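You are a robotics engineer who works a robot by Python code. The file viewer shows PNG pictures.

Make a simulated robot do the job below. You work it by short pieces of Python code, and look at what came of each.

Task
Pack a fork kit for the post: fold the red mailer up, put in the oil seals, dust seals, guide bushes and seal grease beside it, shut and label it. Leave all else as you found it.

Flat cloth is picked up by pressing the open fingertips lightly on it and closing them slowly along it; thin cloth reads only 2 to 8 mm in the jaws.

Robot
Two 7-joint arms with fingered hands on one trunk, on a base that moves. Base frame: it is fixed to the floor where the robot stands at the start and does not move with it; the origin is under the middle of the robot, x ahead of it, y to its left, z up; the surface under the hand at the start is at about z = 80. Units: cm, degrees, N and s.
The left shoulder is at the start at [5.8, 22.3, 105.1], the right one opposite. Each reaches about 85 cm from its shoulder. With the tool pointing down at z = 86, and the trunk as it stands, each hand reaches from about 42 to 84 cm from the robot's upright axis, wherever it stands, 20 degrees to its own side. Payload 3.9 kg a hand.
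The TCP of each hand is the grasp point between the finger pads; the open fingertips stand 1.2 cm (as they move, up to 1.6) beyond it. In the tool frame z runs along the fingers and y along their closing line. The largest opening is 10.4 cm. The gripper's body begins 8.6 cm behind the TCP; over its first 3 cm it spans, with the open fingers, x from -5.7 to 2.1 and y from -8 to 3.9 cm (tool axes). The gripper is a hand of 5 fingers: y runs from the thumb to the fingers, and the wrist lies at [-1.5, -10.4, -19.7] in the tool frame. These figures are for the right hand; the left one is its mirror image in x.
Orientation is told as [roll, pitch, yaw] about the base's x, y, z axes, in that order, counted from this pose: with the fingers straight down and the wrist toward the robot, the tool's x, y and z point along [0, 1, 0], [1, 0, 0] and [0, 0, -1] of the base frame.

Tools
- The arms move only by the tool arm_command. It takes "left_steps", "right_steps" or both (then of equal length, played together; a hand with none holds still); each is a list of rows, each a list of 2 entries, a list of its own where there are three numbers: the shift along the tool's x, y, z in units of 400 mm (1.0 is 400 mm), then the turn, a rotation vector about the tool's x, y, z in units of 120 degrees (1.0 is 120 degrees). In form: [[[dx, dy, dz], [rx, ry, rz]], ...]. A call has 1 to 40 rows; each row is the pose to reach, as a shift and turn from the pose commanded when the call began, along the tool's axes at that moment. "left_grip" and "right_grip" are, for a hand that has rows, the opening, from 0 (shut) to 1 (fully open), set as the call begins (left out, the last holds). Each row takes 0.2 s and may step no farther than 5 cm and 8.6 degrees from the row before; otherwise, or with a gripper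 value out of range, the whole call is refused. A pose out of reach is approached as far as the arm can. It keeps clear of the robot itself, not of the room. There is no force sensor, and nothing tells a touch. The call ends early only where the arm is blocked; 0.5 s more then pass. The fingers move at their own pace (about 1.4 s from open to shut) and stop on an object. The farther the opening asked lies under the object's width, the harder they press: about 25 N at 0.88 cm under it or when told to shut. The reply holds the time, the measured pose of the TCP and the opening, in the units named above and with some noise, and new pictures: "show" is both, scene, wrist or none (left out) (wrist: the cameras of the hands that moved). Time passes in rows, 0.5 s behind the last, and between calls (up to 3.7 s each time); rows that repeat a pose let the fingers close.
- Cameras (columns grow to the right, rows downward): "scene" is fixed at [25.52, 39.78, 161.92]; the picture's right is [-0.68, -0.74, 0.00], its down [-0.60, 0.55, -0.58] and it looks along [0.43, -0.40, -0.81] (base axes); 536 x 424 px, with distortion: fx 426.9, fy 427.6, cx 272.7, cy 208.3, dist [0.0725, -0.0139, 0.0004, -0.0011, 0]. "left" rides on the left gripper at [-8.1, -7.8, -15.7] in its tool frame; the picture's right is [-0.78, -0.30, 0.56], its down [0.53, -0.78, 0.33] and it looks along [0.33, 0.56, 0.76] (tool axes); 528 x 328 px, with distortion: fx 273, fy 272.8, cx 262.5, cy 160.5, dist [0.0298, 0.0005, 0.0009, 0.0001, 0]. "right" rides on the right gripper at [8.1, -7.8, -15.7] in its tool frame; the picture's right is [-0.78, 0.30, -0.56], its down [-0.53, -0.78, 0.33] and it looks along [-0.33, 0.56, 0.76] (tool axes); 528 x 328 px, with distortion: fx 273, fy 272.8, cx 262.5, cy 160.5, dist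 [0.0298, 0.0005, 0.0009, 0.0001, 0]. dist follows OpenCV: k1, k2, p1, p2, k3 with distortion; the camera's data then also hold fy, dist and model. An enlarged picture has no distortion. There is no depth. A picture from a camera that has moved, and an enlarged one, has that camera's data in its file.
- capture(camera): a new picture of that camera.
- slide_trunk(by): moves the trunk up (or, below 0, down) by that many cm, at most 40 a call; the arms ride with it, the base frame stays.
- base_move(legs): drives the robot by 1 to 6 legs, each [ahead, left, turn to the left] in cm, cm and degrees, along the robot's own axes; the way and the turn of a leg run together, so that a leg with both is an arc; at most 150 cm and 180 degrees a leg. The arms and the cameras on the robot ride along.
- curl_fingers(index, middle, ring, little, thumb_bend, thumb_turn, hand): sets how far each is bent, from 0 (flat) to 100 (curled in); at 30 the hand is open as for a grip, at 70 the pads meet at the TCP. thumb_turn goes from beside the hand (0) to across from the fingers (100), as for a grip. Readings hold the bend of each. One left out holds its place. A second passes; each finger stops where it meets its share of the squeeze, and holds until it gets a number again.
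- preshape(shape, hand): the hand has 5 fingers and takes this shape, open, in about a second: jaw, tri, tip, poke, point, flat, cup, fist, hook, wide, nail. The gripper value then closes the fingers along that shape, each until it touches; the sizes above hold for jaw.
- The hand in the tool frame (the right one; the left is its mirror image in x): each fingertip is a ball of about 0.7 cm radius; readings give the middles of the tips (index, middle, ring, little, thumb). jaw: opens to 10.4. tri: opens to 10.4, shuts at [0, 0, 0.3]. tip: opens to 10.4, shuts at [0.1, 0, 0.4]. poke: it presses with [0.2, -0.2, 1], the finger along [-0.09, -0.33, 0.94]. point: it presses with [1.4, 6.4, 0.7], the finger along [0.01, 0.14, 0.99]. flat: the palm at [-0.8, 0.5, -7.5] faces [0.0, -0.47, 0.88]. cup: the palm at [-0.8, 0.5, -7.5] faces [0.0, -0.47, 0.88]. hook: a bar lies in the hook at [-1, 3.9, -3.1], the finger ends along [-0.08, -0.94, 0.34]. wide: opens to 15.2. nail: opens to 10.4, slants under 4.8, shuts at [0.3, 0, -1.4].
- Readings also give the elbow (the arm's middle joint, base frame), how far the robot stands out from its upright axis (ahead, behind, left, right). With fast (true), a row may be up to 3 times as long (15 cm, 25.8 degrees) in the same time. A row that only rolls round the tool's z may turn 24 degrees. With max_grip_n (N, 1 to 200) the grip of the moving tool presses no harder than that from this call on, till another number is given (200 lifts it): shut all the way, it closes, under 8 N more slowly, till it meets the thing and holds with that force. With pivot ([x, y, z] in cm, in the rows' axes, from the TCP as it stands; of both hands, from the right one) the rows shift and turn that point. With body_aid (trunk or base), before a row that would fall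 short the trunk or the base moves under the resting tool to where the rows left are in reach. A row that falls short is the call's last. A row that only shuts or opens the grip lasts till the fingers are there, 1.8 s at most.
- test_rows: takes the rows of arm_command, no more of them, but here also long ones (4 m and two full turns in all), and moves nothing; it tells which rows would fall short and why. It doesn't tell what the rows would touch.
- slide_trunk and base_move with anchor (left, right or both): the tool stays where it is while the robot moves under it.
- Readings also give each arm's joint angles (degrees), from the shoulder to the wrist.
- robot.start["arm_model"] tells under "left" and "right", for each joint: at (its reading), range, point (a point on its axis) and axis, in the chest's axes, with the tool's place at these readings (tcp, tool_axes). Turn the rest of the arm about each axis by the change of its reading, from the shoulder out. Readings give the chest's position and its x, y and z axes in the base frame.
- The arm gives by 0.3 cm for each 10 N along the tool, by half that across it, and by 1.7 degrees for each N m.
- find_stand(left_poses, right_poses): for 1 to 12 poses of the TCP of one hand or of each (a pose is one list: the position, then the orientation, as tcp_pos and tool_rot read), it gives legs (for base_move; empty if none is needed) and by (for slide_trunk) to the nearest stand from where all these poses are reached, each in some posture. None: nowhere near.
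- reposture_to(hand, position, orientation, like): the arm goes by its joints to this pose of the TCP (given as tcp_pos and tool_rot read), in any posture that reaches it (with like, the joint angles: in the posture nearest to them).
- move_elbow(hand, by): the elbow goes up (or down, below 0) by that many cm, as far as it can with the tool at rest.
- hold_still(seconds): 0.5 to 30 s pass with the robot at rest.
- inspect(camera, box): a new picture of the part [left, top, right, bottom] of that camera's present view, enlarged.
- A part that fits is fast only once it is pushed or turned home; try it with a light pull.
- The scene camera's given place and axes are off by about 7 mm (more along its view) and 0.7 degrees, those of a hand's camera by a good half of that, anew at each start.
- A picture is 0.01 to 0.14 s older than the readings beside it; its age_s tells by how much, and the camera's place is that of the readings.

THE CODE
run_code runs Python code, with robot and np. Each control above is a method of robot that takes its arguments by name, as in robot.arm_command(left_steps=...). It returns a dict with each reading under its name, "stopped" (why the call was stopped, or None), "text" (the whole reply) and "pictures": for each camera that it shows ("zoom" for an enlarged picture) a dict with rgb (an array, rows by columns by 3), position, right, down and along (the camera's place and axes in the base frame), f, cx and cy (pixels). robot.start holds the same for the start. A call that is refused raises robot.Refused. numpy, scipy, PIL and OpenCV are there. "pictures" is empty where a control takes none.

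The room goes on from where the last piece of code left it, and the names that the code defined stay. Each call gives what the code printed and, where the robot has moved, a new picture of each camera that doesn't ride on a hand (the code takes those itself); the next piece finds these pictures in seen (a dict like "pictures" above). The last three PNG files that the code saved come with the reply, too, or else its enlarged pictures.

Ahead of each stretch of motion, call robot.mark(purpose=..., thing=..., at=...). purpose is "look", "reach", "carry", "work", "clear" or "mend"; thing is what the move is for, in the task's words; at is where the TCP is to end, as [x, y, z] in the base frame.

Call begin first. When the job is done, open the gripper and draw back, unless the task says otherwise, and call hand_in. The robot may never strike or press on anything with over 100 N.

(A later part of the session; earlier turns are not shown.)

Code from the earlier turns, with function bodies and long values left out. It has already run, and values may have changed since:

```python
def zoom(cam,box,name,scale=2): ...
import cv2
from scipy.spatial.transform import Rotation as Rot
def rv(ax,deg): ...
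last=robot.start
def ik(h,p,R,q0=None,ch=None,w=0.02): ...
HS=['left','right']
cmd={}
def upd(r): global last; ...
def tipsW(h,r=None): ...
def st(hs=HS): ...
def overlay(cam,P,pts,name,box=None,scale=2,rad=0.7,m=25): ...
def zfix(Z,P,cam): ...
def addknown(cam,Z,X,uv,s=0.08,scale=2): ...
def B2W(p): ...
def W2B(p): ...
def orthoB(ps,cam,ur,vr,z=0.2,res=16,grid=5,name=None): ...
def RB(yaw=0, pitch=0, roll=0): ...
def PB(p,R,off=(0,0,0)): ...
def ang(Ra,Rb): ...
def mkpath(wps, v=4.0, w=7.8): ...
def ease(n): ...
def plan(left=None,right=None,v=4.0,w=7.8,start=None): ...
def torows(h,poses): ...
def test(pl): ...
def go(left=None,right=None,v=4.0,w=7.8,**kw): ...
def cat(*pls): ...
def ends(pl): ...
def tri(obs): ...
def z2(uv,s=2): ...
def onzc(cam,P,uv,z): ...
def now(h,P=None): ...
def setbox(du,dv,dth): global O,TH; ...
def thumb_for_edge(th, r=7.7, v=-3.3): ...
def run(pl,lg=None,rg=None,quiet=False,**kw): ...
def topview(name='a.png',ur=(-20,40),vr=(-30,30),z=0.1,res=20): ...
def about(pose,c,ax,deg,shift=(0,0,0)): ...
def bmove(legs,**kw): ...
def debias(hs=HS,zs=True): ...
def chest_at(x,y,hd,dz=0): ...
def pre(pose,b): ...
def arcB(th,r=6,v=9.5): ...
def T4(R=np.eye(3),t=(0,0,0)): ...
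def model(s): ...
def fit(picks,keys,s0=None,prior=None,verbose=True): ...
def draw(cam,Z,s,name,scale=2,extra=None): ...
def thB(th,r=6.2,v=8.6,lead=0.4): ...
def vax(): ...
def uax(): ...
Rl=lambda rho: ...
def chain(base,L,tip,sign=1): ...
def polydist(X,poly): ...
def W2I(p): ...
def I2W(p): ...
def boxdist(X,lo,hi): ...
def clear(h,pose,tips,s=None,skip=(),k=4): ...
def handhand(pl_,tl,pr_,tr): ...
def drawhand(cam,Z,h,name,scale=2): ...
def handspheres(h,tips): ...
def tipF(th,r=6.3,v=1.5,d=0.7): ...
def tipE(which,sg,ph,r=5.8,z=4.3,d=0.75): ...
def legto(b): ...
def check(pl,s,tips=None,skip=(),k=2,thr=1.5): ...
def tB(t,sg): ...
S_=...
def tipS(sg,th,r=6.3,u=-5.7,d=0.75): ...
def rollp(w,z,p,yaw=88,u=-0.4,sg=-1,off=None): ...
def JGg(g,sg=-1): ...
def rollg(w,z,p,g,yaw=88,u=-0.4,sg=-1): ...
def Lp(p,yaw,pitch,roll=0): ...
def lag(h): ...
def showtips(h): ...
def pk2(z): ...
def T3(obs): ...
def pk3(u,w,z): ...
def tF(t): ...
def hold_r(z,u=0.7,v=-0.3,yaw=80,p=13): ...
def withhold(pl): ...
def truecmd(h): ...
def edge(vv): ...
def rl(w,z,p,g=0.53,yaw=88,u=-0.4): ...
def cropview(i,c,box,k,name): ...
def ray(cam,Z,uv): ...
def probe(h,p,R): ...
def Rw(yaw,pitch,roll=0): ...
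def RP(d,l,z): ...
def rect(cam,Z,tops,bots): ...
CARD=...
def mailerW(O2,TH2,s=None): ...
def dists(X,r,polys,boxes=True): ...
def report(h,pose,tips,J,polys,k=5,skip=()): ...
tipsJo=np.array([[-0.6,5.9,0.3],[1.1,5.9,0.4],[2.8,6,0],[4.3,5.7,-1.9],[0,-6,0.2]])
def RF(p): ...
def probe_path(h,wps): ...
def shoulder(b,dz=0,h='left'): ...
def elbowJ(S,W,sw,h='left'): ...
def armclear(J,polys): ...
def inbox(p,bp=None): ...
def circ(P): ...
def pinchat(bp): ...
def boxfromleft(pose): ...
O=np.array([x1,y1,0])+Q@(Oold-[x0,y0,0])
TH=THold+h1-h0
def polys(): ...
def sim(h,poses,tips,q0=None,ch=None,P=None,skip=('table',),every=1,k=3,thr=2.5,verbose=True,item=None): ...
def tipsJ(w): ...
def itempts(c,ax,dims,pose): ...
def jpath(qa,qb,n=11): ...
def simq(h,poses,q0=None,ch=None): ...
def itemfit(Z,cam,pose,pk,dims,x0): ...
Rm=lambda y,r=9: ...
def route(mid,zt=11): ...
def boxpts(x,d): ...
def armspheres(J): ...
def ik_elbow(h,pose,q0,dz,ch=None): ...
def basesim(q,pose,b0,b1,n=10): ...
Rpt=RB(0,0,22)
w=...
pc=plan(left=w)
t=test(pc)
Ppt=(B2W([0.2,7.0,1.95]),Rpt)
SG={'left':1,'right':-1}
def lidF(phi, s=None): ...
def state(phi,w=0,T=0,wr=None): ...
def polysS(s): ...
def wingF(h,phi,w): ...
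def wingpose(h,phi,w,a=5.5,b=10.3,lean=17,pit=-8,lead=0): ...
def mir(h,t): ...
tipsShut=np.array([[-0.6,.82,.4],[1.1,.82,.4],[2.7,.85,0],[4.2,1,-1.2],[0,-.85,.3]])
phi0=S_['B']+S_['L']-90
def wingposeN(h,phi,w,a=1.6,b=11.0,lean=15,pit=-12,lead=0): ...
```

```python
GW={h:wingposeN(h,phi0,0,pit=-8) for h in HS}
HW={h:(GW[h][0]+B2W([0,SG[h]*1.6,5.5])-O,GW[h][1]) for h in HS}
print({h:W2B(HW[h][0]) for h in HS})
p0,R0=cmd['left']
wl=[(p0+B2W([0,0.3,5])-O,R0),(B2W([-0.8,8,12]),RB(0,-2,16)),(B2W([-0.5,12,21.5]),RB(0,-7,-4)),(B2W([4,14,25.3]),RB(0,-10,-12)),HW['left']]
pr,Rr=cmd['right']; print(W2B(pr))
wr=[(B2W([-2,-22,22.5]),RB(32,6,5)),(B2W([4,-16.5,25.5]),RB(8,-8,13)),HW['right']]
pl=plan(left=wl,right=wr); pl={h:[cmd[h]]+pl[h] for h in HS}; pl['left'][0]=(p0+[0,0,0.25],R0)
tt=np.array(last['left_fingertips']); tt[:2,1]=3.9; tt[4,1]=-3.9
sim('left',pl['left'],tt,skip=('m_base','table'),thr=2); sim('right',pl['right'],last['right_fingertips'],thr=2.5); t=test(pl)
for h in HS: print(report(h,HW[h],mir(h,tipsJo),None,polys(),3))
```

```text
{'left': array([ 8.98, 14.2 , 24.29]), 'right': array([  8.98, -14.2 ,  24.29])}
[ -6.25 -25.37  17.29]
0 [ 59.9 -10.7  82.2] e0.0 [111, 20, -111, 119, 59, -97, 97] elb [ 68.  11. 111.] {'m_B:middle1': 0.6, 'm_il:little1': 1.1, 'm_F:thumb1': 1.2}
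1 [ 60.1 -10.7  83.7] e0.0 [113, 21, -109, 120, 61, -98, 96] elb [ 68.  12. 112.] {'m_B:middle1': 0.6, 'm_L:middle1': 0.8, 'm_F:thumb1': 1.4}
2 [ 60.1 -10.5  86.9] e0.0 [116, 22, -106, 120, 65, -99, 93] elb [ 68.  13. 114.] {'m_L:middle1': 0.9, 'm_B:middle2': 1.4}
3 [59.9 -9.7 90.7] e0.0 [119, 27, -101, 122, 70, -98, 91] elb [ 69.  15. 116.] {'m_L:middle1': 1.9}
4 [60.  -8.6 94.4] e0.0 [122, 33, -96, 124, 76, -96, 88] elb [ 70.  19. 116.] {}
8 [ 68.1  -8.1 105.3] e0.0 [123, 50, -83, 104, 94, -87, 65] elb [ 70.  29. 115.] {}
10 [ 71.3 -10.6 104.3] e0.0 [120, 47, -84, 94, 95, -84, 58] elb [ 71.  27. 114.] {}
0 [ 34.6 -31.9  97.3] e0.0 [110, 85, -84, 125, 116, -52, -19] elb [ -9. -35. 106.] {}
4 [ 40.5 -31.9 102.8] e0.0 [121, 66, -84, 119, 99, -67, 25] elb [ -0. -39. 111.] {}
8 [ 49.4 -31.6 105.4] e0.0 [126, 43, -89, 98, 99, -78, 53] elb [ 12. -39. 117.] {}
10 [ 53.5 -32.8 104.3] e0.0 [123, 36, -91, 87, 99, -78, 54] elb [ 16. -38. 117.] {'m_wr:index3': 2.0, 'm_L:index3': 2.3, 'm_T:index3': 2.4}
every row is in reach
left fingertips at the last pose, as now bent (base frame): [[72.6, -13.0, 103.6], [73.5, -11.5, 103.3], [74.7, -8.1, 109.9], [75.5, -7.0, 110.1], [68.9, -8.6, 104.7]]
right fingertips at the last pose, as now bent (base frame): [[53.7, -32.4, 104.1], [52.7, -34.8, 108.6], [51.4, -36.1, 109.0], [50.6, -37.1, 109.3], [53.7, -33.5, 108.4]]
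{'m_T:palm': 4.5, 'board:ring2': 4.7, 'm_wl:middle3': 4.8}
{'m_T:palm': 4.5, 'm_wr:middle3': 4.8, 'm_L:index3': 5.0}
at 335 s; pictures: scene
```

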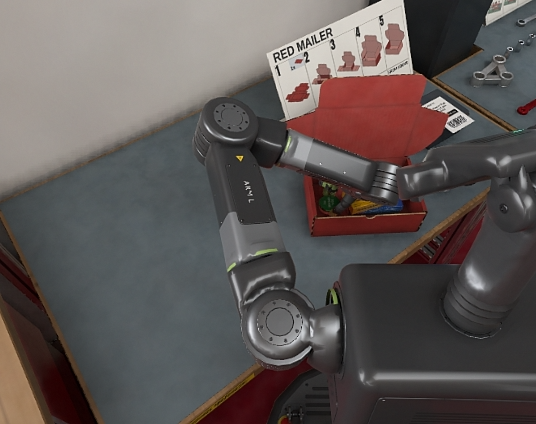

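```python
robot.mark(purpose='reach',thing='red mailer wings',at=[float(x) for x in GW['left'][0]])
run(pl,lg=0.58,max_grip_n=200)
for h in ('right','left'): r=upd(robot.preshape(shape='jaw',hand=h))
st(); print(last['left_elbow'],last['right_elbow'])
Zb=zoom('scene',[255,60,465,280],'b.png'); Zl=zoom('left',[0,0,528,328],'l.png'); Zr=zoom('right',[0,0,528,328],'r.png')
```

```text
left [ 71.43 -10.63 104.44] [-15.3  12.7 -40.8] err [0.13 0.01 0.15] open 6.14 q [115.  47. -81.  96.  92. -84.  59.]
right [ 53.63 -32.61 104.17] [ 15.6  12.7 -36.6] err [ 0.16  0.14 -0.12] open 0.0 q [117.  37. -86.  89.  95. -79.  54.]
left [ 71.44 -10.67 104.41] [-15.3  12.7 -40.7] err [ 0.14 -0.03  0.12] open 9.64 q [115.  47. -81.  96.  92. -84.  59.]
right [ 53.65 -32.81 104.17] [ 15.5  12.7 -36.6] err [ 0.18 -0.06 -0.12] open 9.59 q [117.  37. -86.  89.  95. -79.  54.]
[71.02, 26.89, 114.39] [15.6, -38.15, 116.06]
at 342 s; pictures: scene, b.png, l.png, r.png
```

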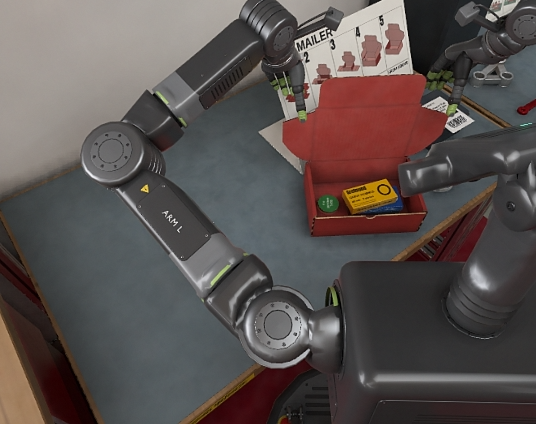

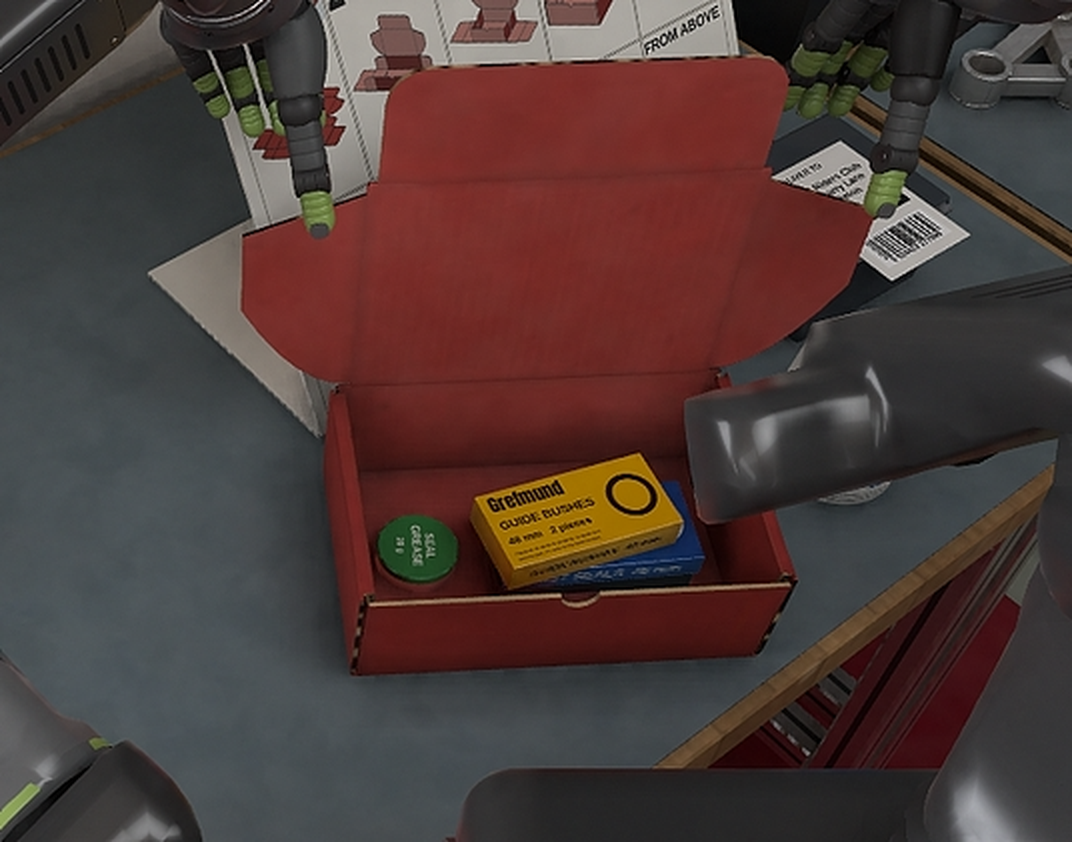

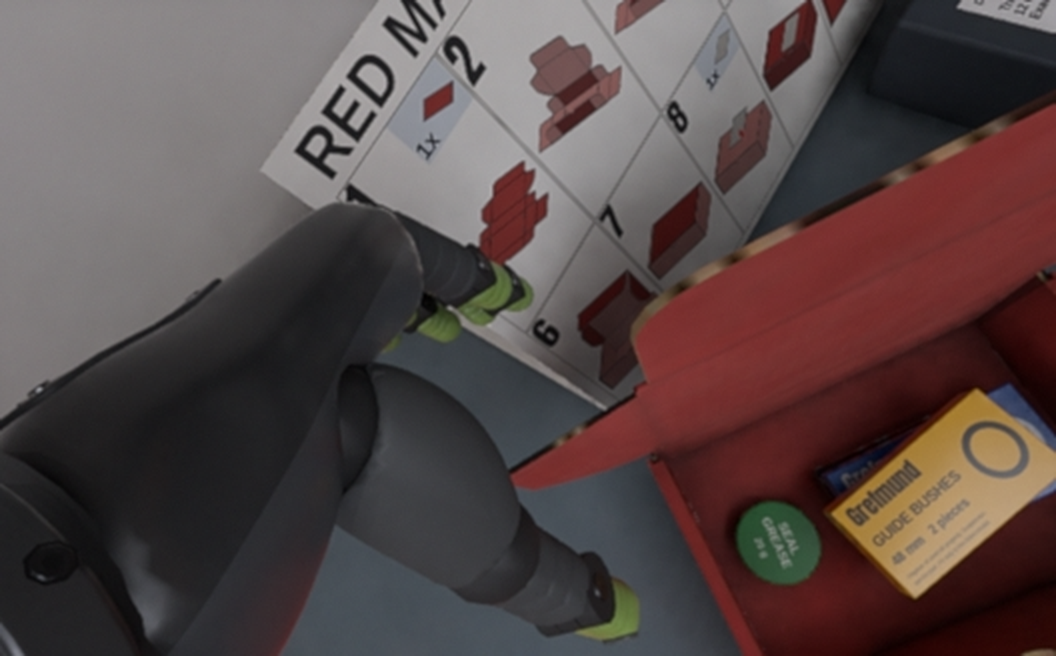

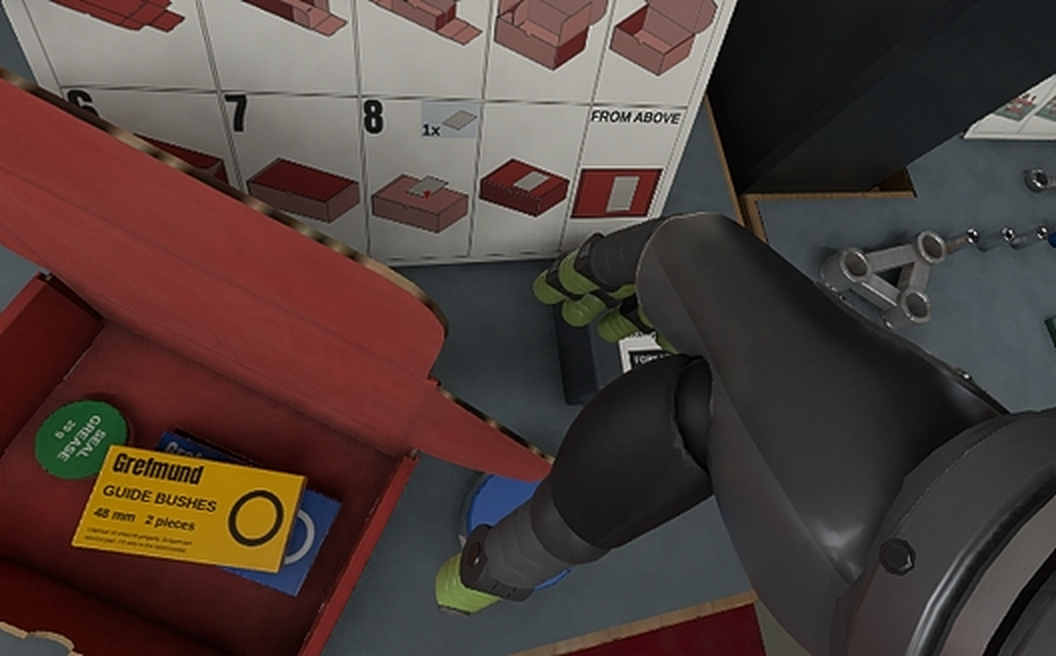

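```python
Zfa=zoom('right',[230,45,350,120],'fa.png')
draw('left',Zl,S_,'l2.png'); draw('right',Zr,S_,'r2.png')
print([W2B(onzc('left',Zl,z2(u),81.9)).round(2) for u in [(779,543),(737,543),(821,543)]],W2B(onzc('right',Zr,z2((80,438)),81.9)))
```

```text
[array([0.23, 7.26, 1.9 ]), array([1.18, 9.58, 1.9 ]), array([-0.7 ,  5.01,  1.9 ])] [0.25 7.43 1.9 ]
at 344 s; pictures: fa.png, l2.png, r2.png
```

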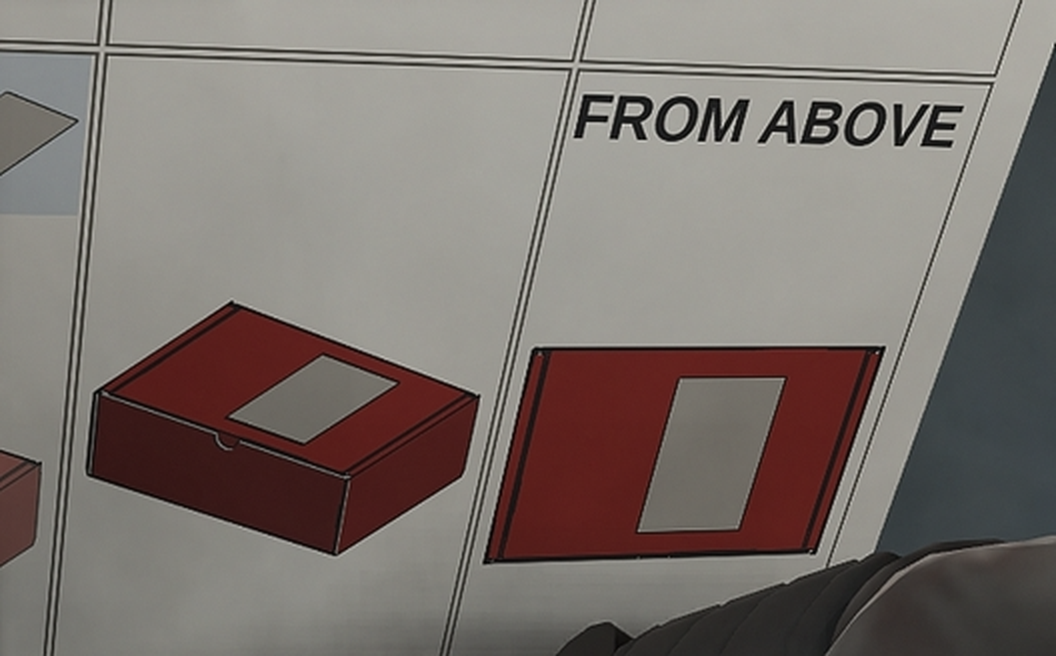

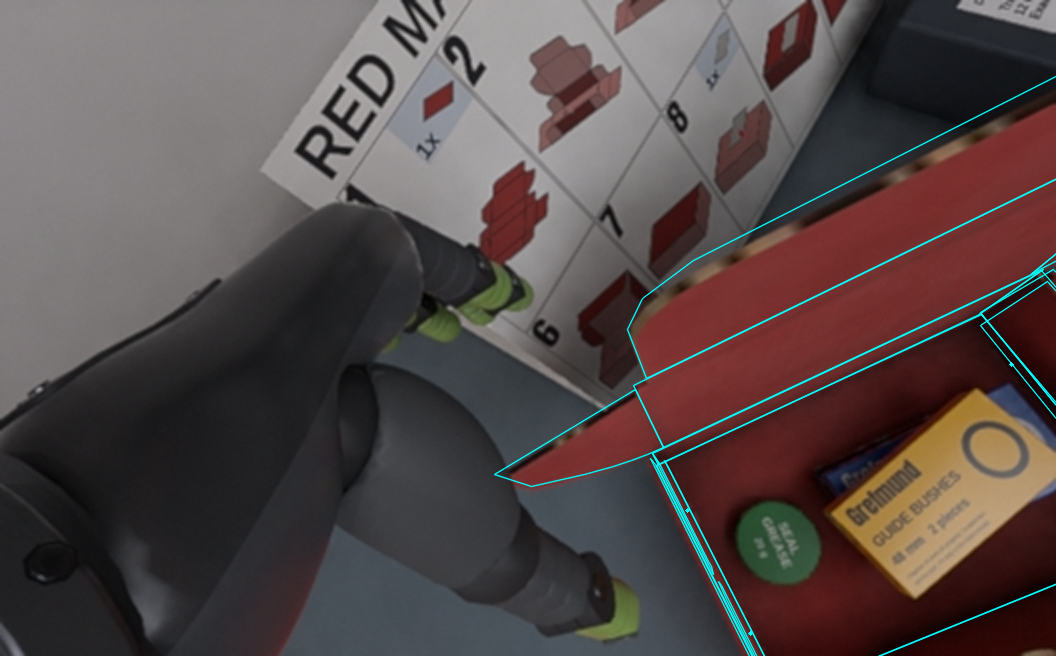

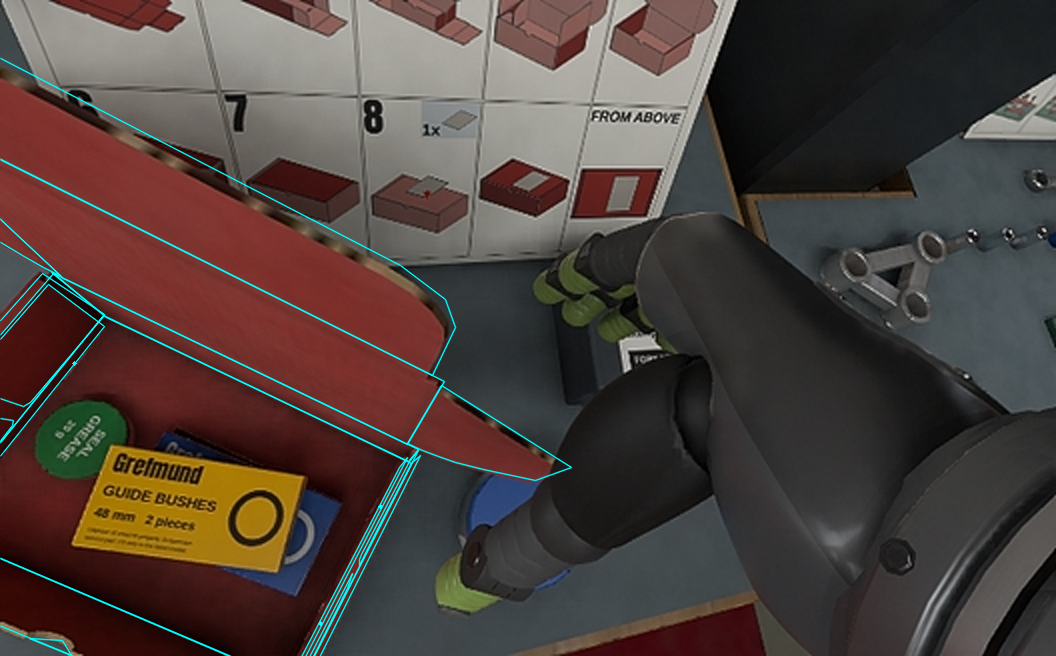

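```python
Hh=cv2.getPerspectiveTransform(np.float32([(534,348),(885,346),(816,554),(484,563)]),np.float32([(7.8,12.1),(7.8,-12.1),(-7.8,-12.1),(-7.8,12.1)]))
LABEL_UV=cv2.perspectiveTransform(np.float32([[(679,378),(787,377),(739,530),(635,533)]]),Hh)[0]; print(LABEL_UV,LABEL_UV.mean(0))
debias(); phi0=-4.5
GW={h:wingposeN(h,phi0,0,pit=-8) for h in HS}
pl=plan(left=[GW['left']],right=[GW['right']],v=1.6)
for h in HS: print([report(h,po,mir(h,tipsJ(4)),None,polys(),2) for po in pl[h][1:]])
t=test(pl)
if 'every row' in t['text']:
    run(pl,lg=0.33,rg=0.33,max_grip_n=200)
    robot.mark(purpose='work',thing='red mailer wings',at=[float(x) for x in wingposeN('left',phi0,92)[0]])
    run({h:[cmd[h]] for h in HS},lg=0,rg=0)
    def wtips(h,phi,w):
        o,ea,eb,en=wingF(h,phi,w); T_=tipsW(h)-o; print(h,np.c_[T_@ea,T_@eb,T_@en].round(2).tolist())
    for h in HS: wtips(h,phi0,0)
    Zb=zoom('scene',[255,60,465,280],'b.png'); Zl=zoom('left',[0,0,528,328],'l.png'); Zr=zoom('right',[0,0,528,328],'r.png')
```

```text
[[ 5.64  1.73]
 [ 5.65 -5.82]
 [-5.74 -5.74]
 [-5.77  1.82]] [-0.05 -2.01]
debias left [ 0.15 -0.09  0.05]
debias right [ 0.18  0.03 -0.08]
[{'m_wl:middle3': 1.5, 'm_L:index3': 1.9}, {'m_wl:middle3': 1.6, 'm_L:index3': 1.8}, {'m_wl:middle3': 1.6, 'm_L:index3': 1.7}]
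[{'m_wr:middle3': 1.5, 'm_L:index3': 1.9}, {'m_wr:middle3': 1.6, 'm_L:index3': 1.7}, {'m_wr:middle3': 1.6, 'm_L:index3': 1.7}]
every row is in reach
left fingertips at the last pose, as now bent (base frame): [[73.7, -15.8, 97.4], [75.0, -14.7, 96.9], [76.1, -13.4, 96.8], [77.5, -12.0, 98.2], [65.7, -8.0, 99.9]]
right fingertips at the last pose, as now bent (base frame): [[59.2, -34.4, 97.6], [58.2, -35.6, 97.0], [57.1, -37.0, 96.9], [56.0, -38.7, 98.4], [49.6, -28.0, 100.0]]
left [ 70.15 -11.78  98.87] [-15.7  12.3 -40.8] err [-0.08  0.06  0.07] open 3.2 q [109.  48. -83. 101.  86. -78.  63.]
right [ 54.34 -31.63  98.83] [ 15.4  12.2 -36.6] err [-0.07 -0.17  0.03] open 3.38 q [112.  38. -88.  94.  90. -74.  58.]
left [ 70.18 -11.77  98.83] [-15.7  12.1 -40.8] err [-0.05  0.07  0.03] open 0.01 q [109.  48. -83. 101.  86. -78.  63.]
right [ 54.32 -31.84  98.81] [ 15.3  12.1 -36.7] err [-0.09 -0.38  0.01] open 0.0 q [112.  38. -88.  94.  90. -74.  58.]
left [[0.89, 10.68, 0.29], [2.45, 10.45, 0.31], [4.17, 10.27, 0.16], [6.09, 11.0, 0.25], [1.51, 10.83, -1.04]]
right [[1.09, 10.64, 0.65], [2.92, 10.33, 0.49], [4.51, 10.19, 0.35], [6.41, 11.03, 0.52], [1.8, 10.81, -0.72]]
at 352 s; pictures: scene, b.png, l.png, r.png
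```

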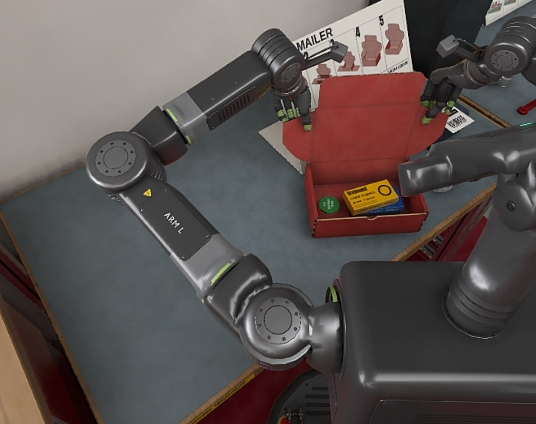

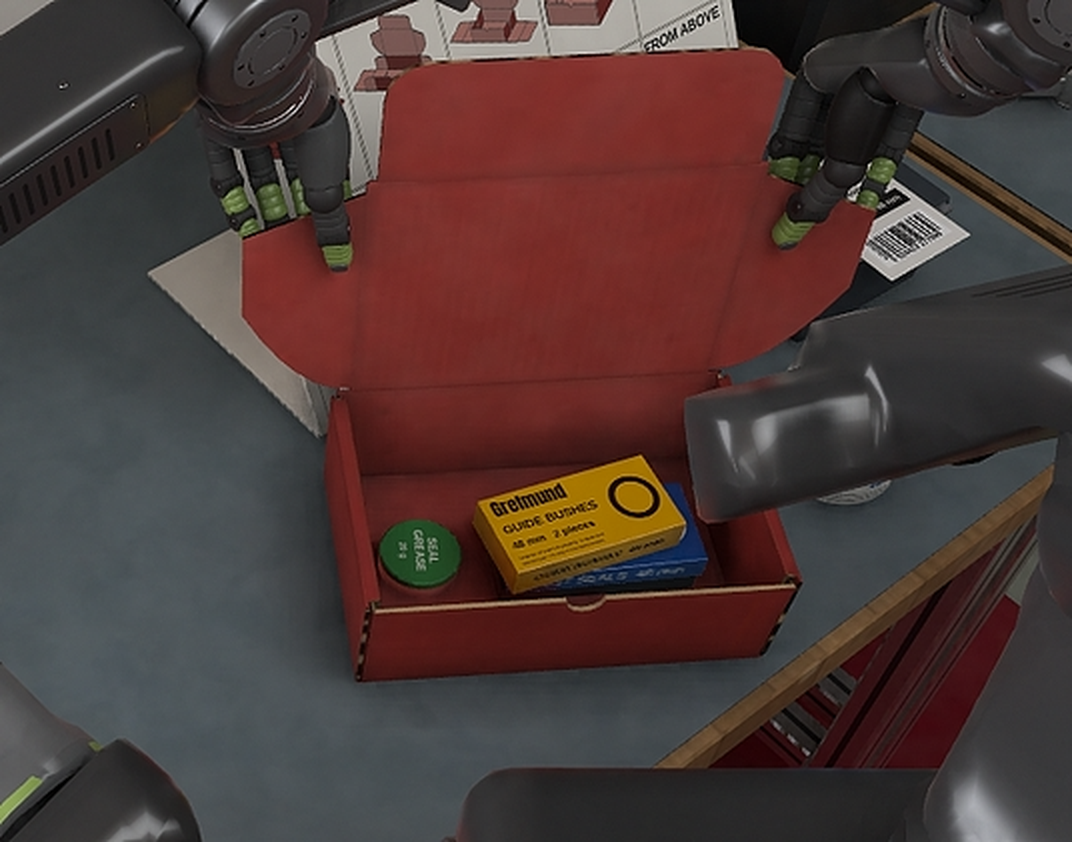

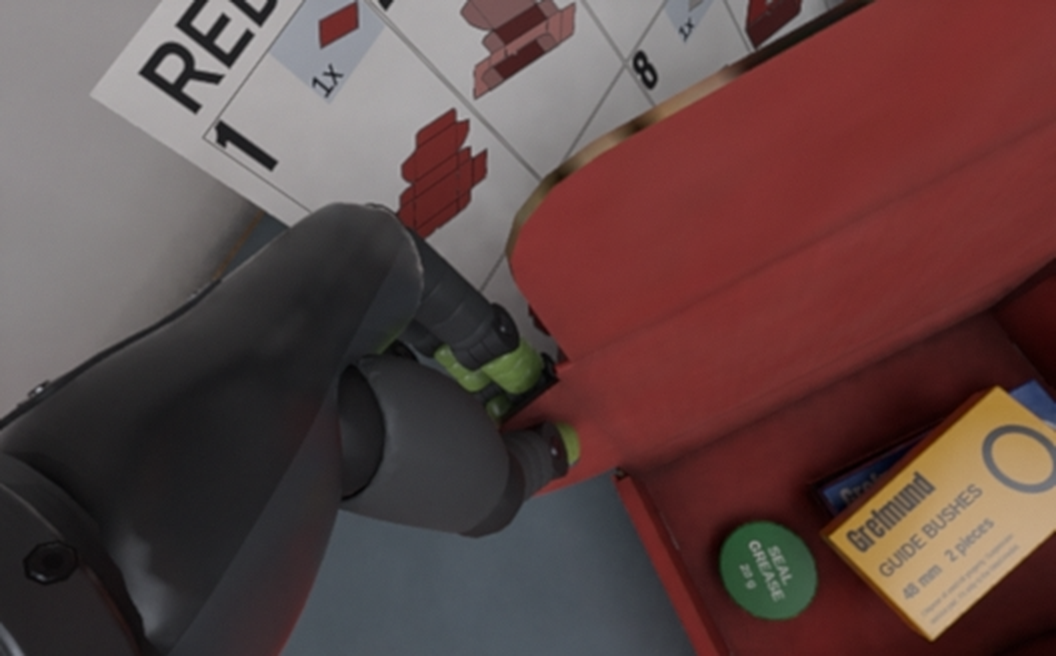

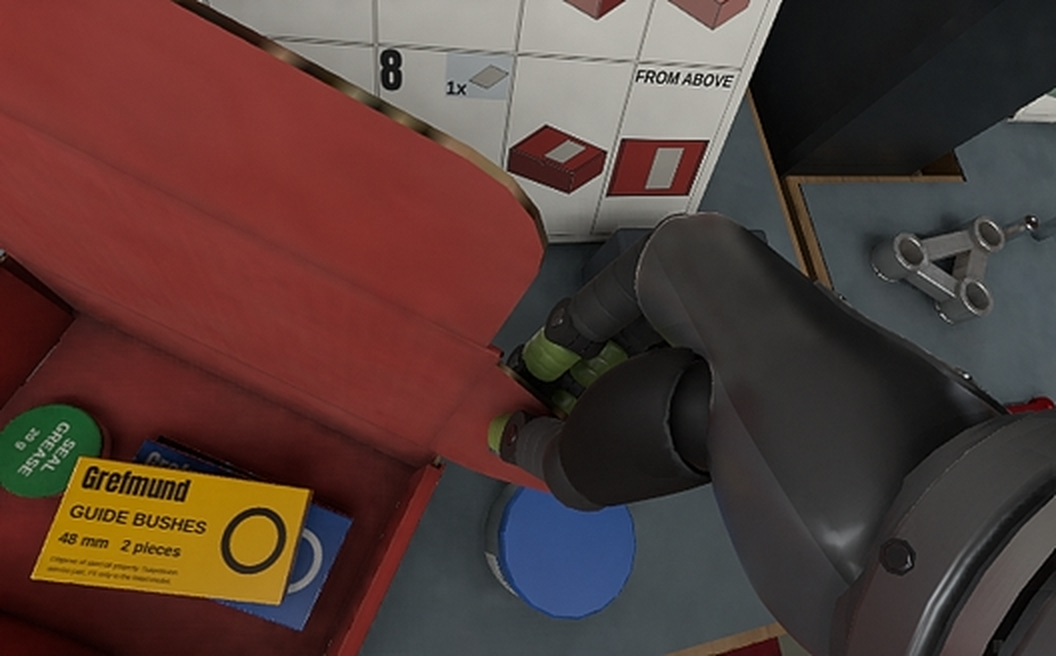

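```python
pk={('F',1):(360,680),('F',0):(762,655),('F',2):(375,609),('F',3):(795,584),('L',0):(712,370),('L',1):(352,387),('L',2):(371,183),('wl',6):(243,238),('wl',5):(243,314),('wr',6):(875,211),('notch',1):(586,608)}
s=fit([('scene',Zb,pk),('left',Zl,{('L',2):(556,363)}),('right',Zr,{('L',3):(500,351)})],['du','dv','yaw','L','B','F','roll','tilt'],S_,prior={'B':0.3,'F':0.3,'roll':0.1,'tilt':0.1})
setbox(s['du'],s['dv'],s['yaw']); S_.update(L=s['L'],B=s['B'],F=s['F']); phi0=S_['B']+S_['L']-90; print(phi0)
draw('scene',Zb,S_,'b2.png')
for h in HS: wtips(h,phi0,0)
START={h:cmd[h] for h in HS}
def foldpose(h,w,lead,dp,phi=None):
    o,ea,eb,en=wingF(h,phi0,0); g=SG[h]; p,R=about(START[h],o,eb,g*w)
    R=rv(eb,g*lead)@R@rv([1,0,0],-dp)
    return (p,R)
ws=[(4,5,0),(15,10,-1),(30,11,-3),(45,11,-6),(60,11,-9),(75,10,-13),(92,9,-16)]
pl=plan(left=[foldpose('left',*x) for x in ws],right=[foldpose('right',*x) for x in ws],w=6.5); print(len(pl['left']))
t=test(pl); print(handhand(pl['left'][-1],tipsShut,pl['right'][-1],mir('right',tipsShut)))
for h in HS: print(simq(h,pl[h])[-1][:2])
```

```text
{'du': -0.31, 'dv': -0.12, 'yaw': 0.44, 'L': -2.72, 'B': 87.11, 'F': 87.66, 'roll': -0.25, 'tilt': -0.53} rms 0.124 max 0.35
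box [ 55.08 -15.96  80.  ] -38.43639090577846
-5.607816742507254
left [[0.93, 10.72, 0.45], [2.5, 10.49, 0.49], [4.22, 10.31, 0.36], [6.13, 11.05, 0.45], [1.57, 10.84, -0.88]]
right [[1.04, 10.67, 0.63], [2.87, 10.36, 0.47], [4.46, 10.21, 0.32], [6.36, 11.05, 0.46], [1.74, 10.81, -0.74]]
16
every row is in reach
left fingertips at the last pose, as now bent (base frame): [[68.4, -12.0, 98.5], [67.1, -11.2, 98.4], [65.5, -10.4, 98.4], [64.2, -9.2, 99.3], [67.4, -12.7, 99.0]]
right fingertips at the last pose, as now bent (base frame): [[54.4, -30.1, 98.5], [53.2, -28.7, 98.5], [52.3, -27.4, 98.4], [50.7, -26.3, 99.4], [54.8, -28.8, 99.1]]
('wrist', 'wrist', 4.4)
(array([ 142.51,   22.05, -127.26,   94.56,  116.28,  -84.72,  160.79]), np.float64(0.0010896776753624646))
(array([ 126.06,   18.94, -104.65,   86.66,  102.48,  -98.38,  161.1 ]), np.float64(0.0015418312532788914))
at 352 s; pictures: scene, b2.png
```

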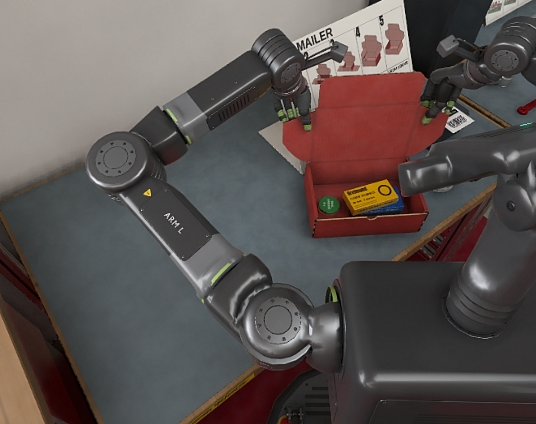

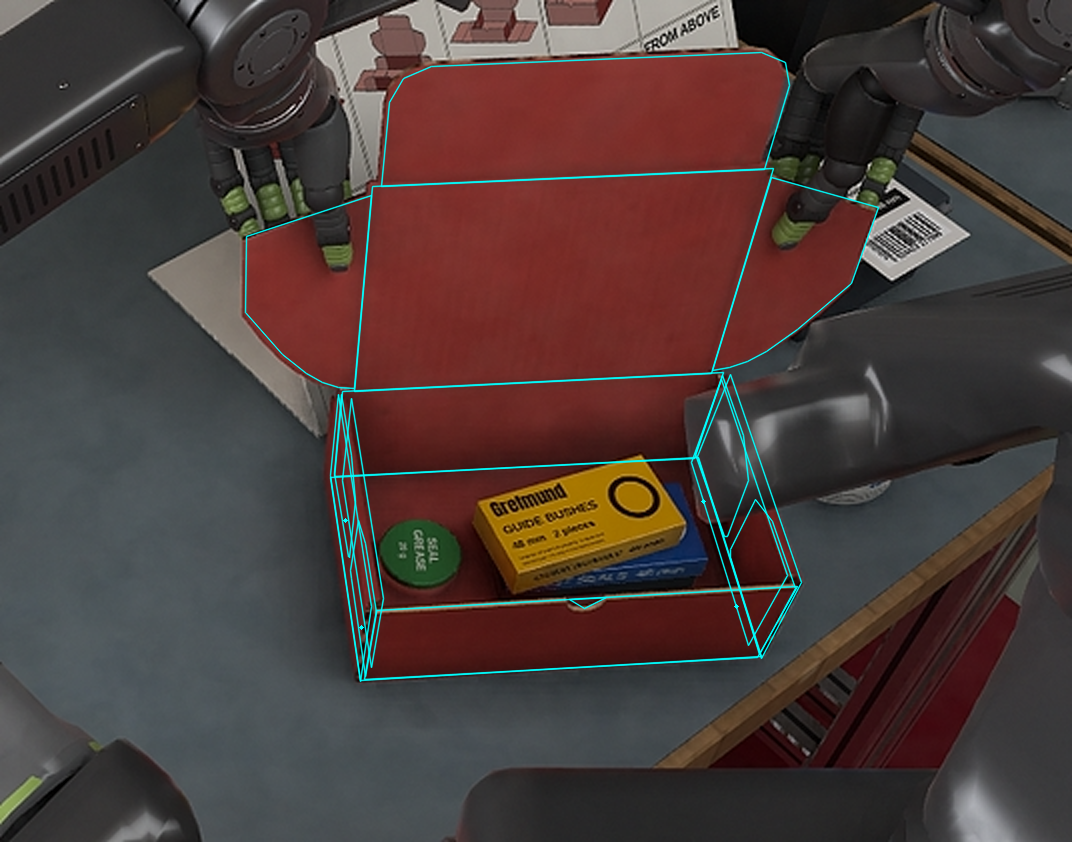

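```python
k=7
run({h:pl[h][:k] for h in HS})
for h in HS:
    print(h,np.degrees(Rot.from_matrix(cmd[h][1]@START[h][1].T).as_rotvec()),last[h+'_fingertips']); 
Zb=zoom('scene',[255,60,465,280],'b.png'); Zl=zoom('left',[0,0,528,328],'l.png'); Zr=zoom('right',[0,0,528,328],'r.png')
draw('scene',Zb,state(phi0,35),'b.png')
```

```text
left [ 69.32 -11.31  98.91] [-11.6  14.3   2.7] err [-0.08  0.1   0.02] open 0.01 q [113.  40. -88. 104.  79. -97. 112.]
right [ 53.79 -30.74  98.93] [ 11.6  13.9 -80.3] err [-0.14 -0.01  0.05] open 0.0 q [117.  31. -94.  98.  82. -90. 109.]
left [ 4.29  0.79 42.92] [[-0.54, 0.29, 0.39], [0.95, 0.44, 0.28], [2.72, 0.31, 0.09], [4.13, 0.22, -1.24], [-0.05, -0.92, 0.35]]
right [ -0.18   4.3  -42.91] [[0.69, 0.39, 0.4], [-0.98, 0.45, 0.29], [-2.82, 0.29, 0.01], [-4.3, 0.19, -1.19], [0.1, -0.84, 0.37]]
at 354 s; pictures: scene, l.png, r.png, b.png
```

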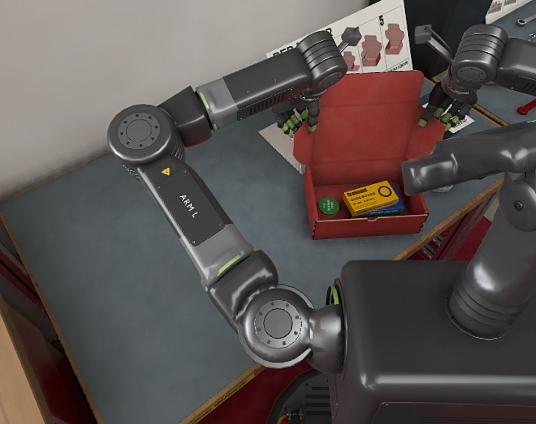

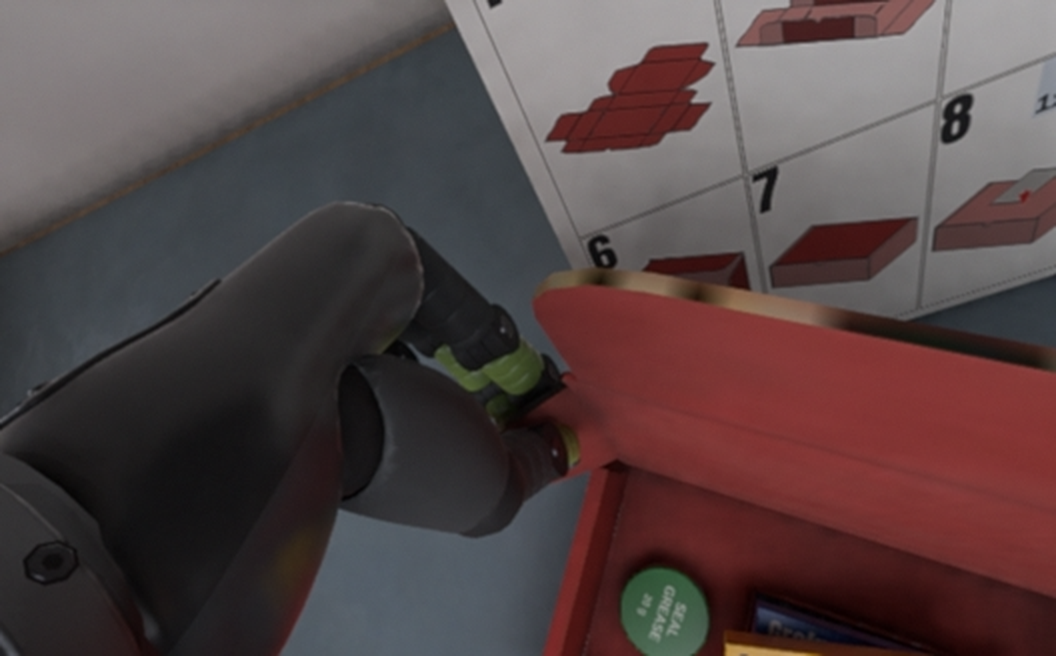

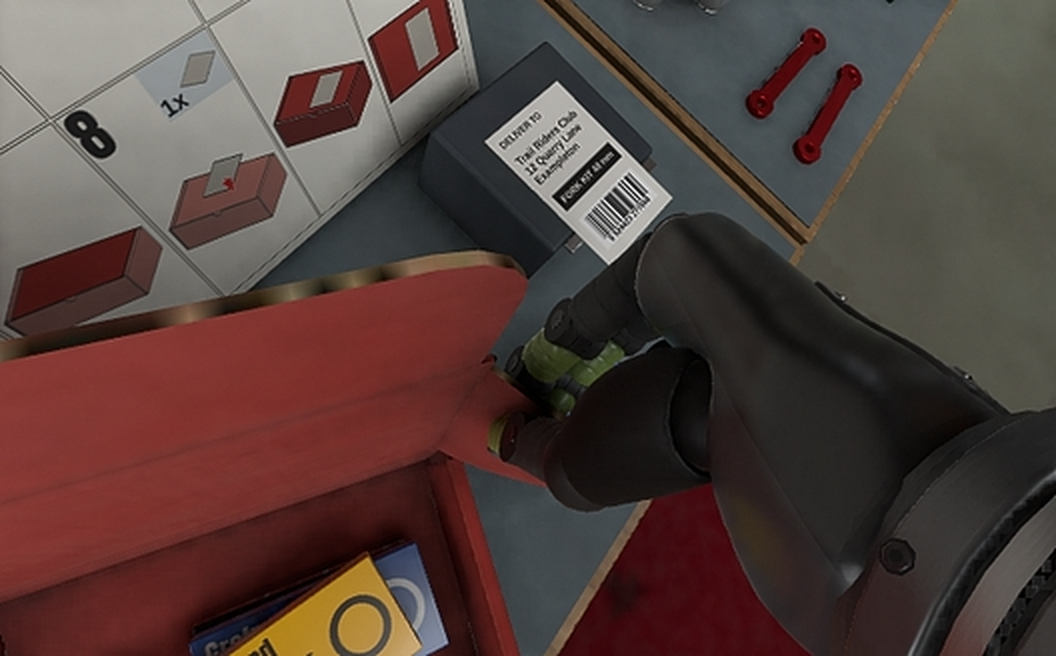

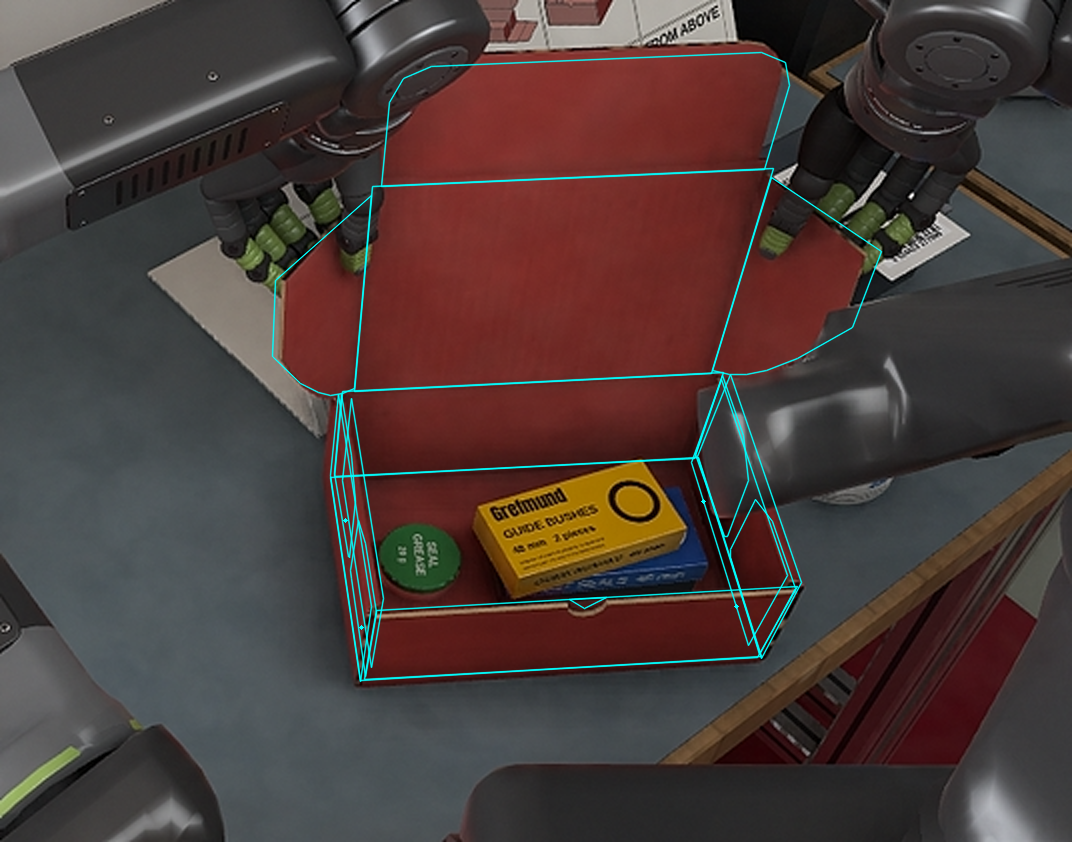

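```python
ZL1=zoom('right',[205,15,365,140],'lab1.png')
ws=[(48,7,-6),(62,5,-9),(77,4,-12),(91,3,-15)]
pl=plan(left=[foldpose('left',*x) for x in ws],right=[foldpose('right',*x) for x in ws],w=6.5); t=test(pl)
if 'every row' in t['text']:
    run(pl)
    Zb=zoom('scene',[255,60,465,280],'b.png'); Zl=zoom('left',[0,0,528,328],'l.png'); Zr=zoom('right',[0,0,528,328],'r.png')
    draw('left',Zl,state(phi0,93),'l.png'); draw('right',Zr,state(phi0,93),'r.png')
```

```text
every row is in reach
left fingertips at the last pose, as now bent (base frame): [[68.4, -12.1, 98.6], [67.2, -11.1, 98.4], [65.7, -10.1, 98.3], [64.6, -8.8, 99.4], [67.3, -12.7, 99.0]]
right fingertips at the last pose, as now bent (base frame): [[54.5, -30.0, 98.7], [53.2, -28.9, 98.5], [51.9, -27.7, 98.5], [50.4, -26.8, 99.4], [54.7, -28.7, 99.1]]
left [ 67.87 -11.86  98.99] [-9.9 20.2 51. ] err [-0.01  0.04  0.01] open 0.01 q [ 112.   30.  -87.   96.   89. -112.  161.]
right [ 54.07 -29.5   99.03] [  10.1   19.7 -128.8] err [-0.16 -0.24  0.08] open 0.0 q [ 116.   21.  -94.   88.   92. -106.  156.]
at 356 s; pictures: scene, b.png, l.png, r.png
```

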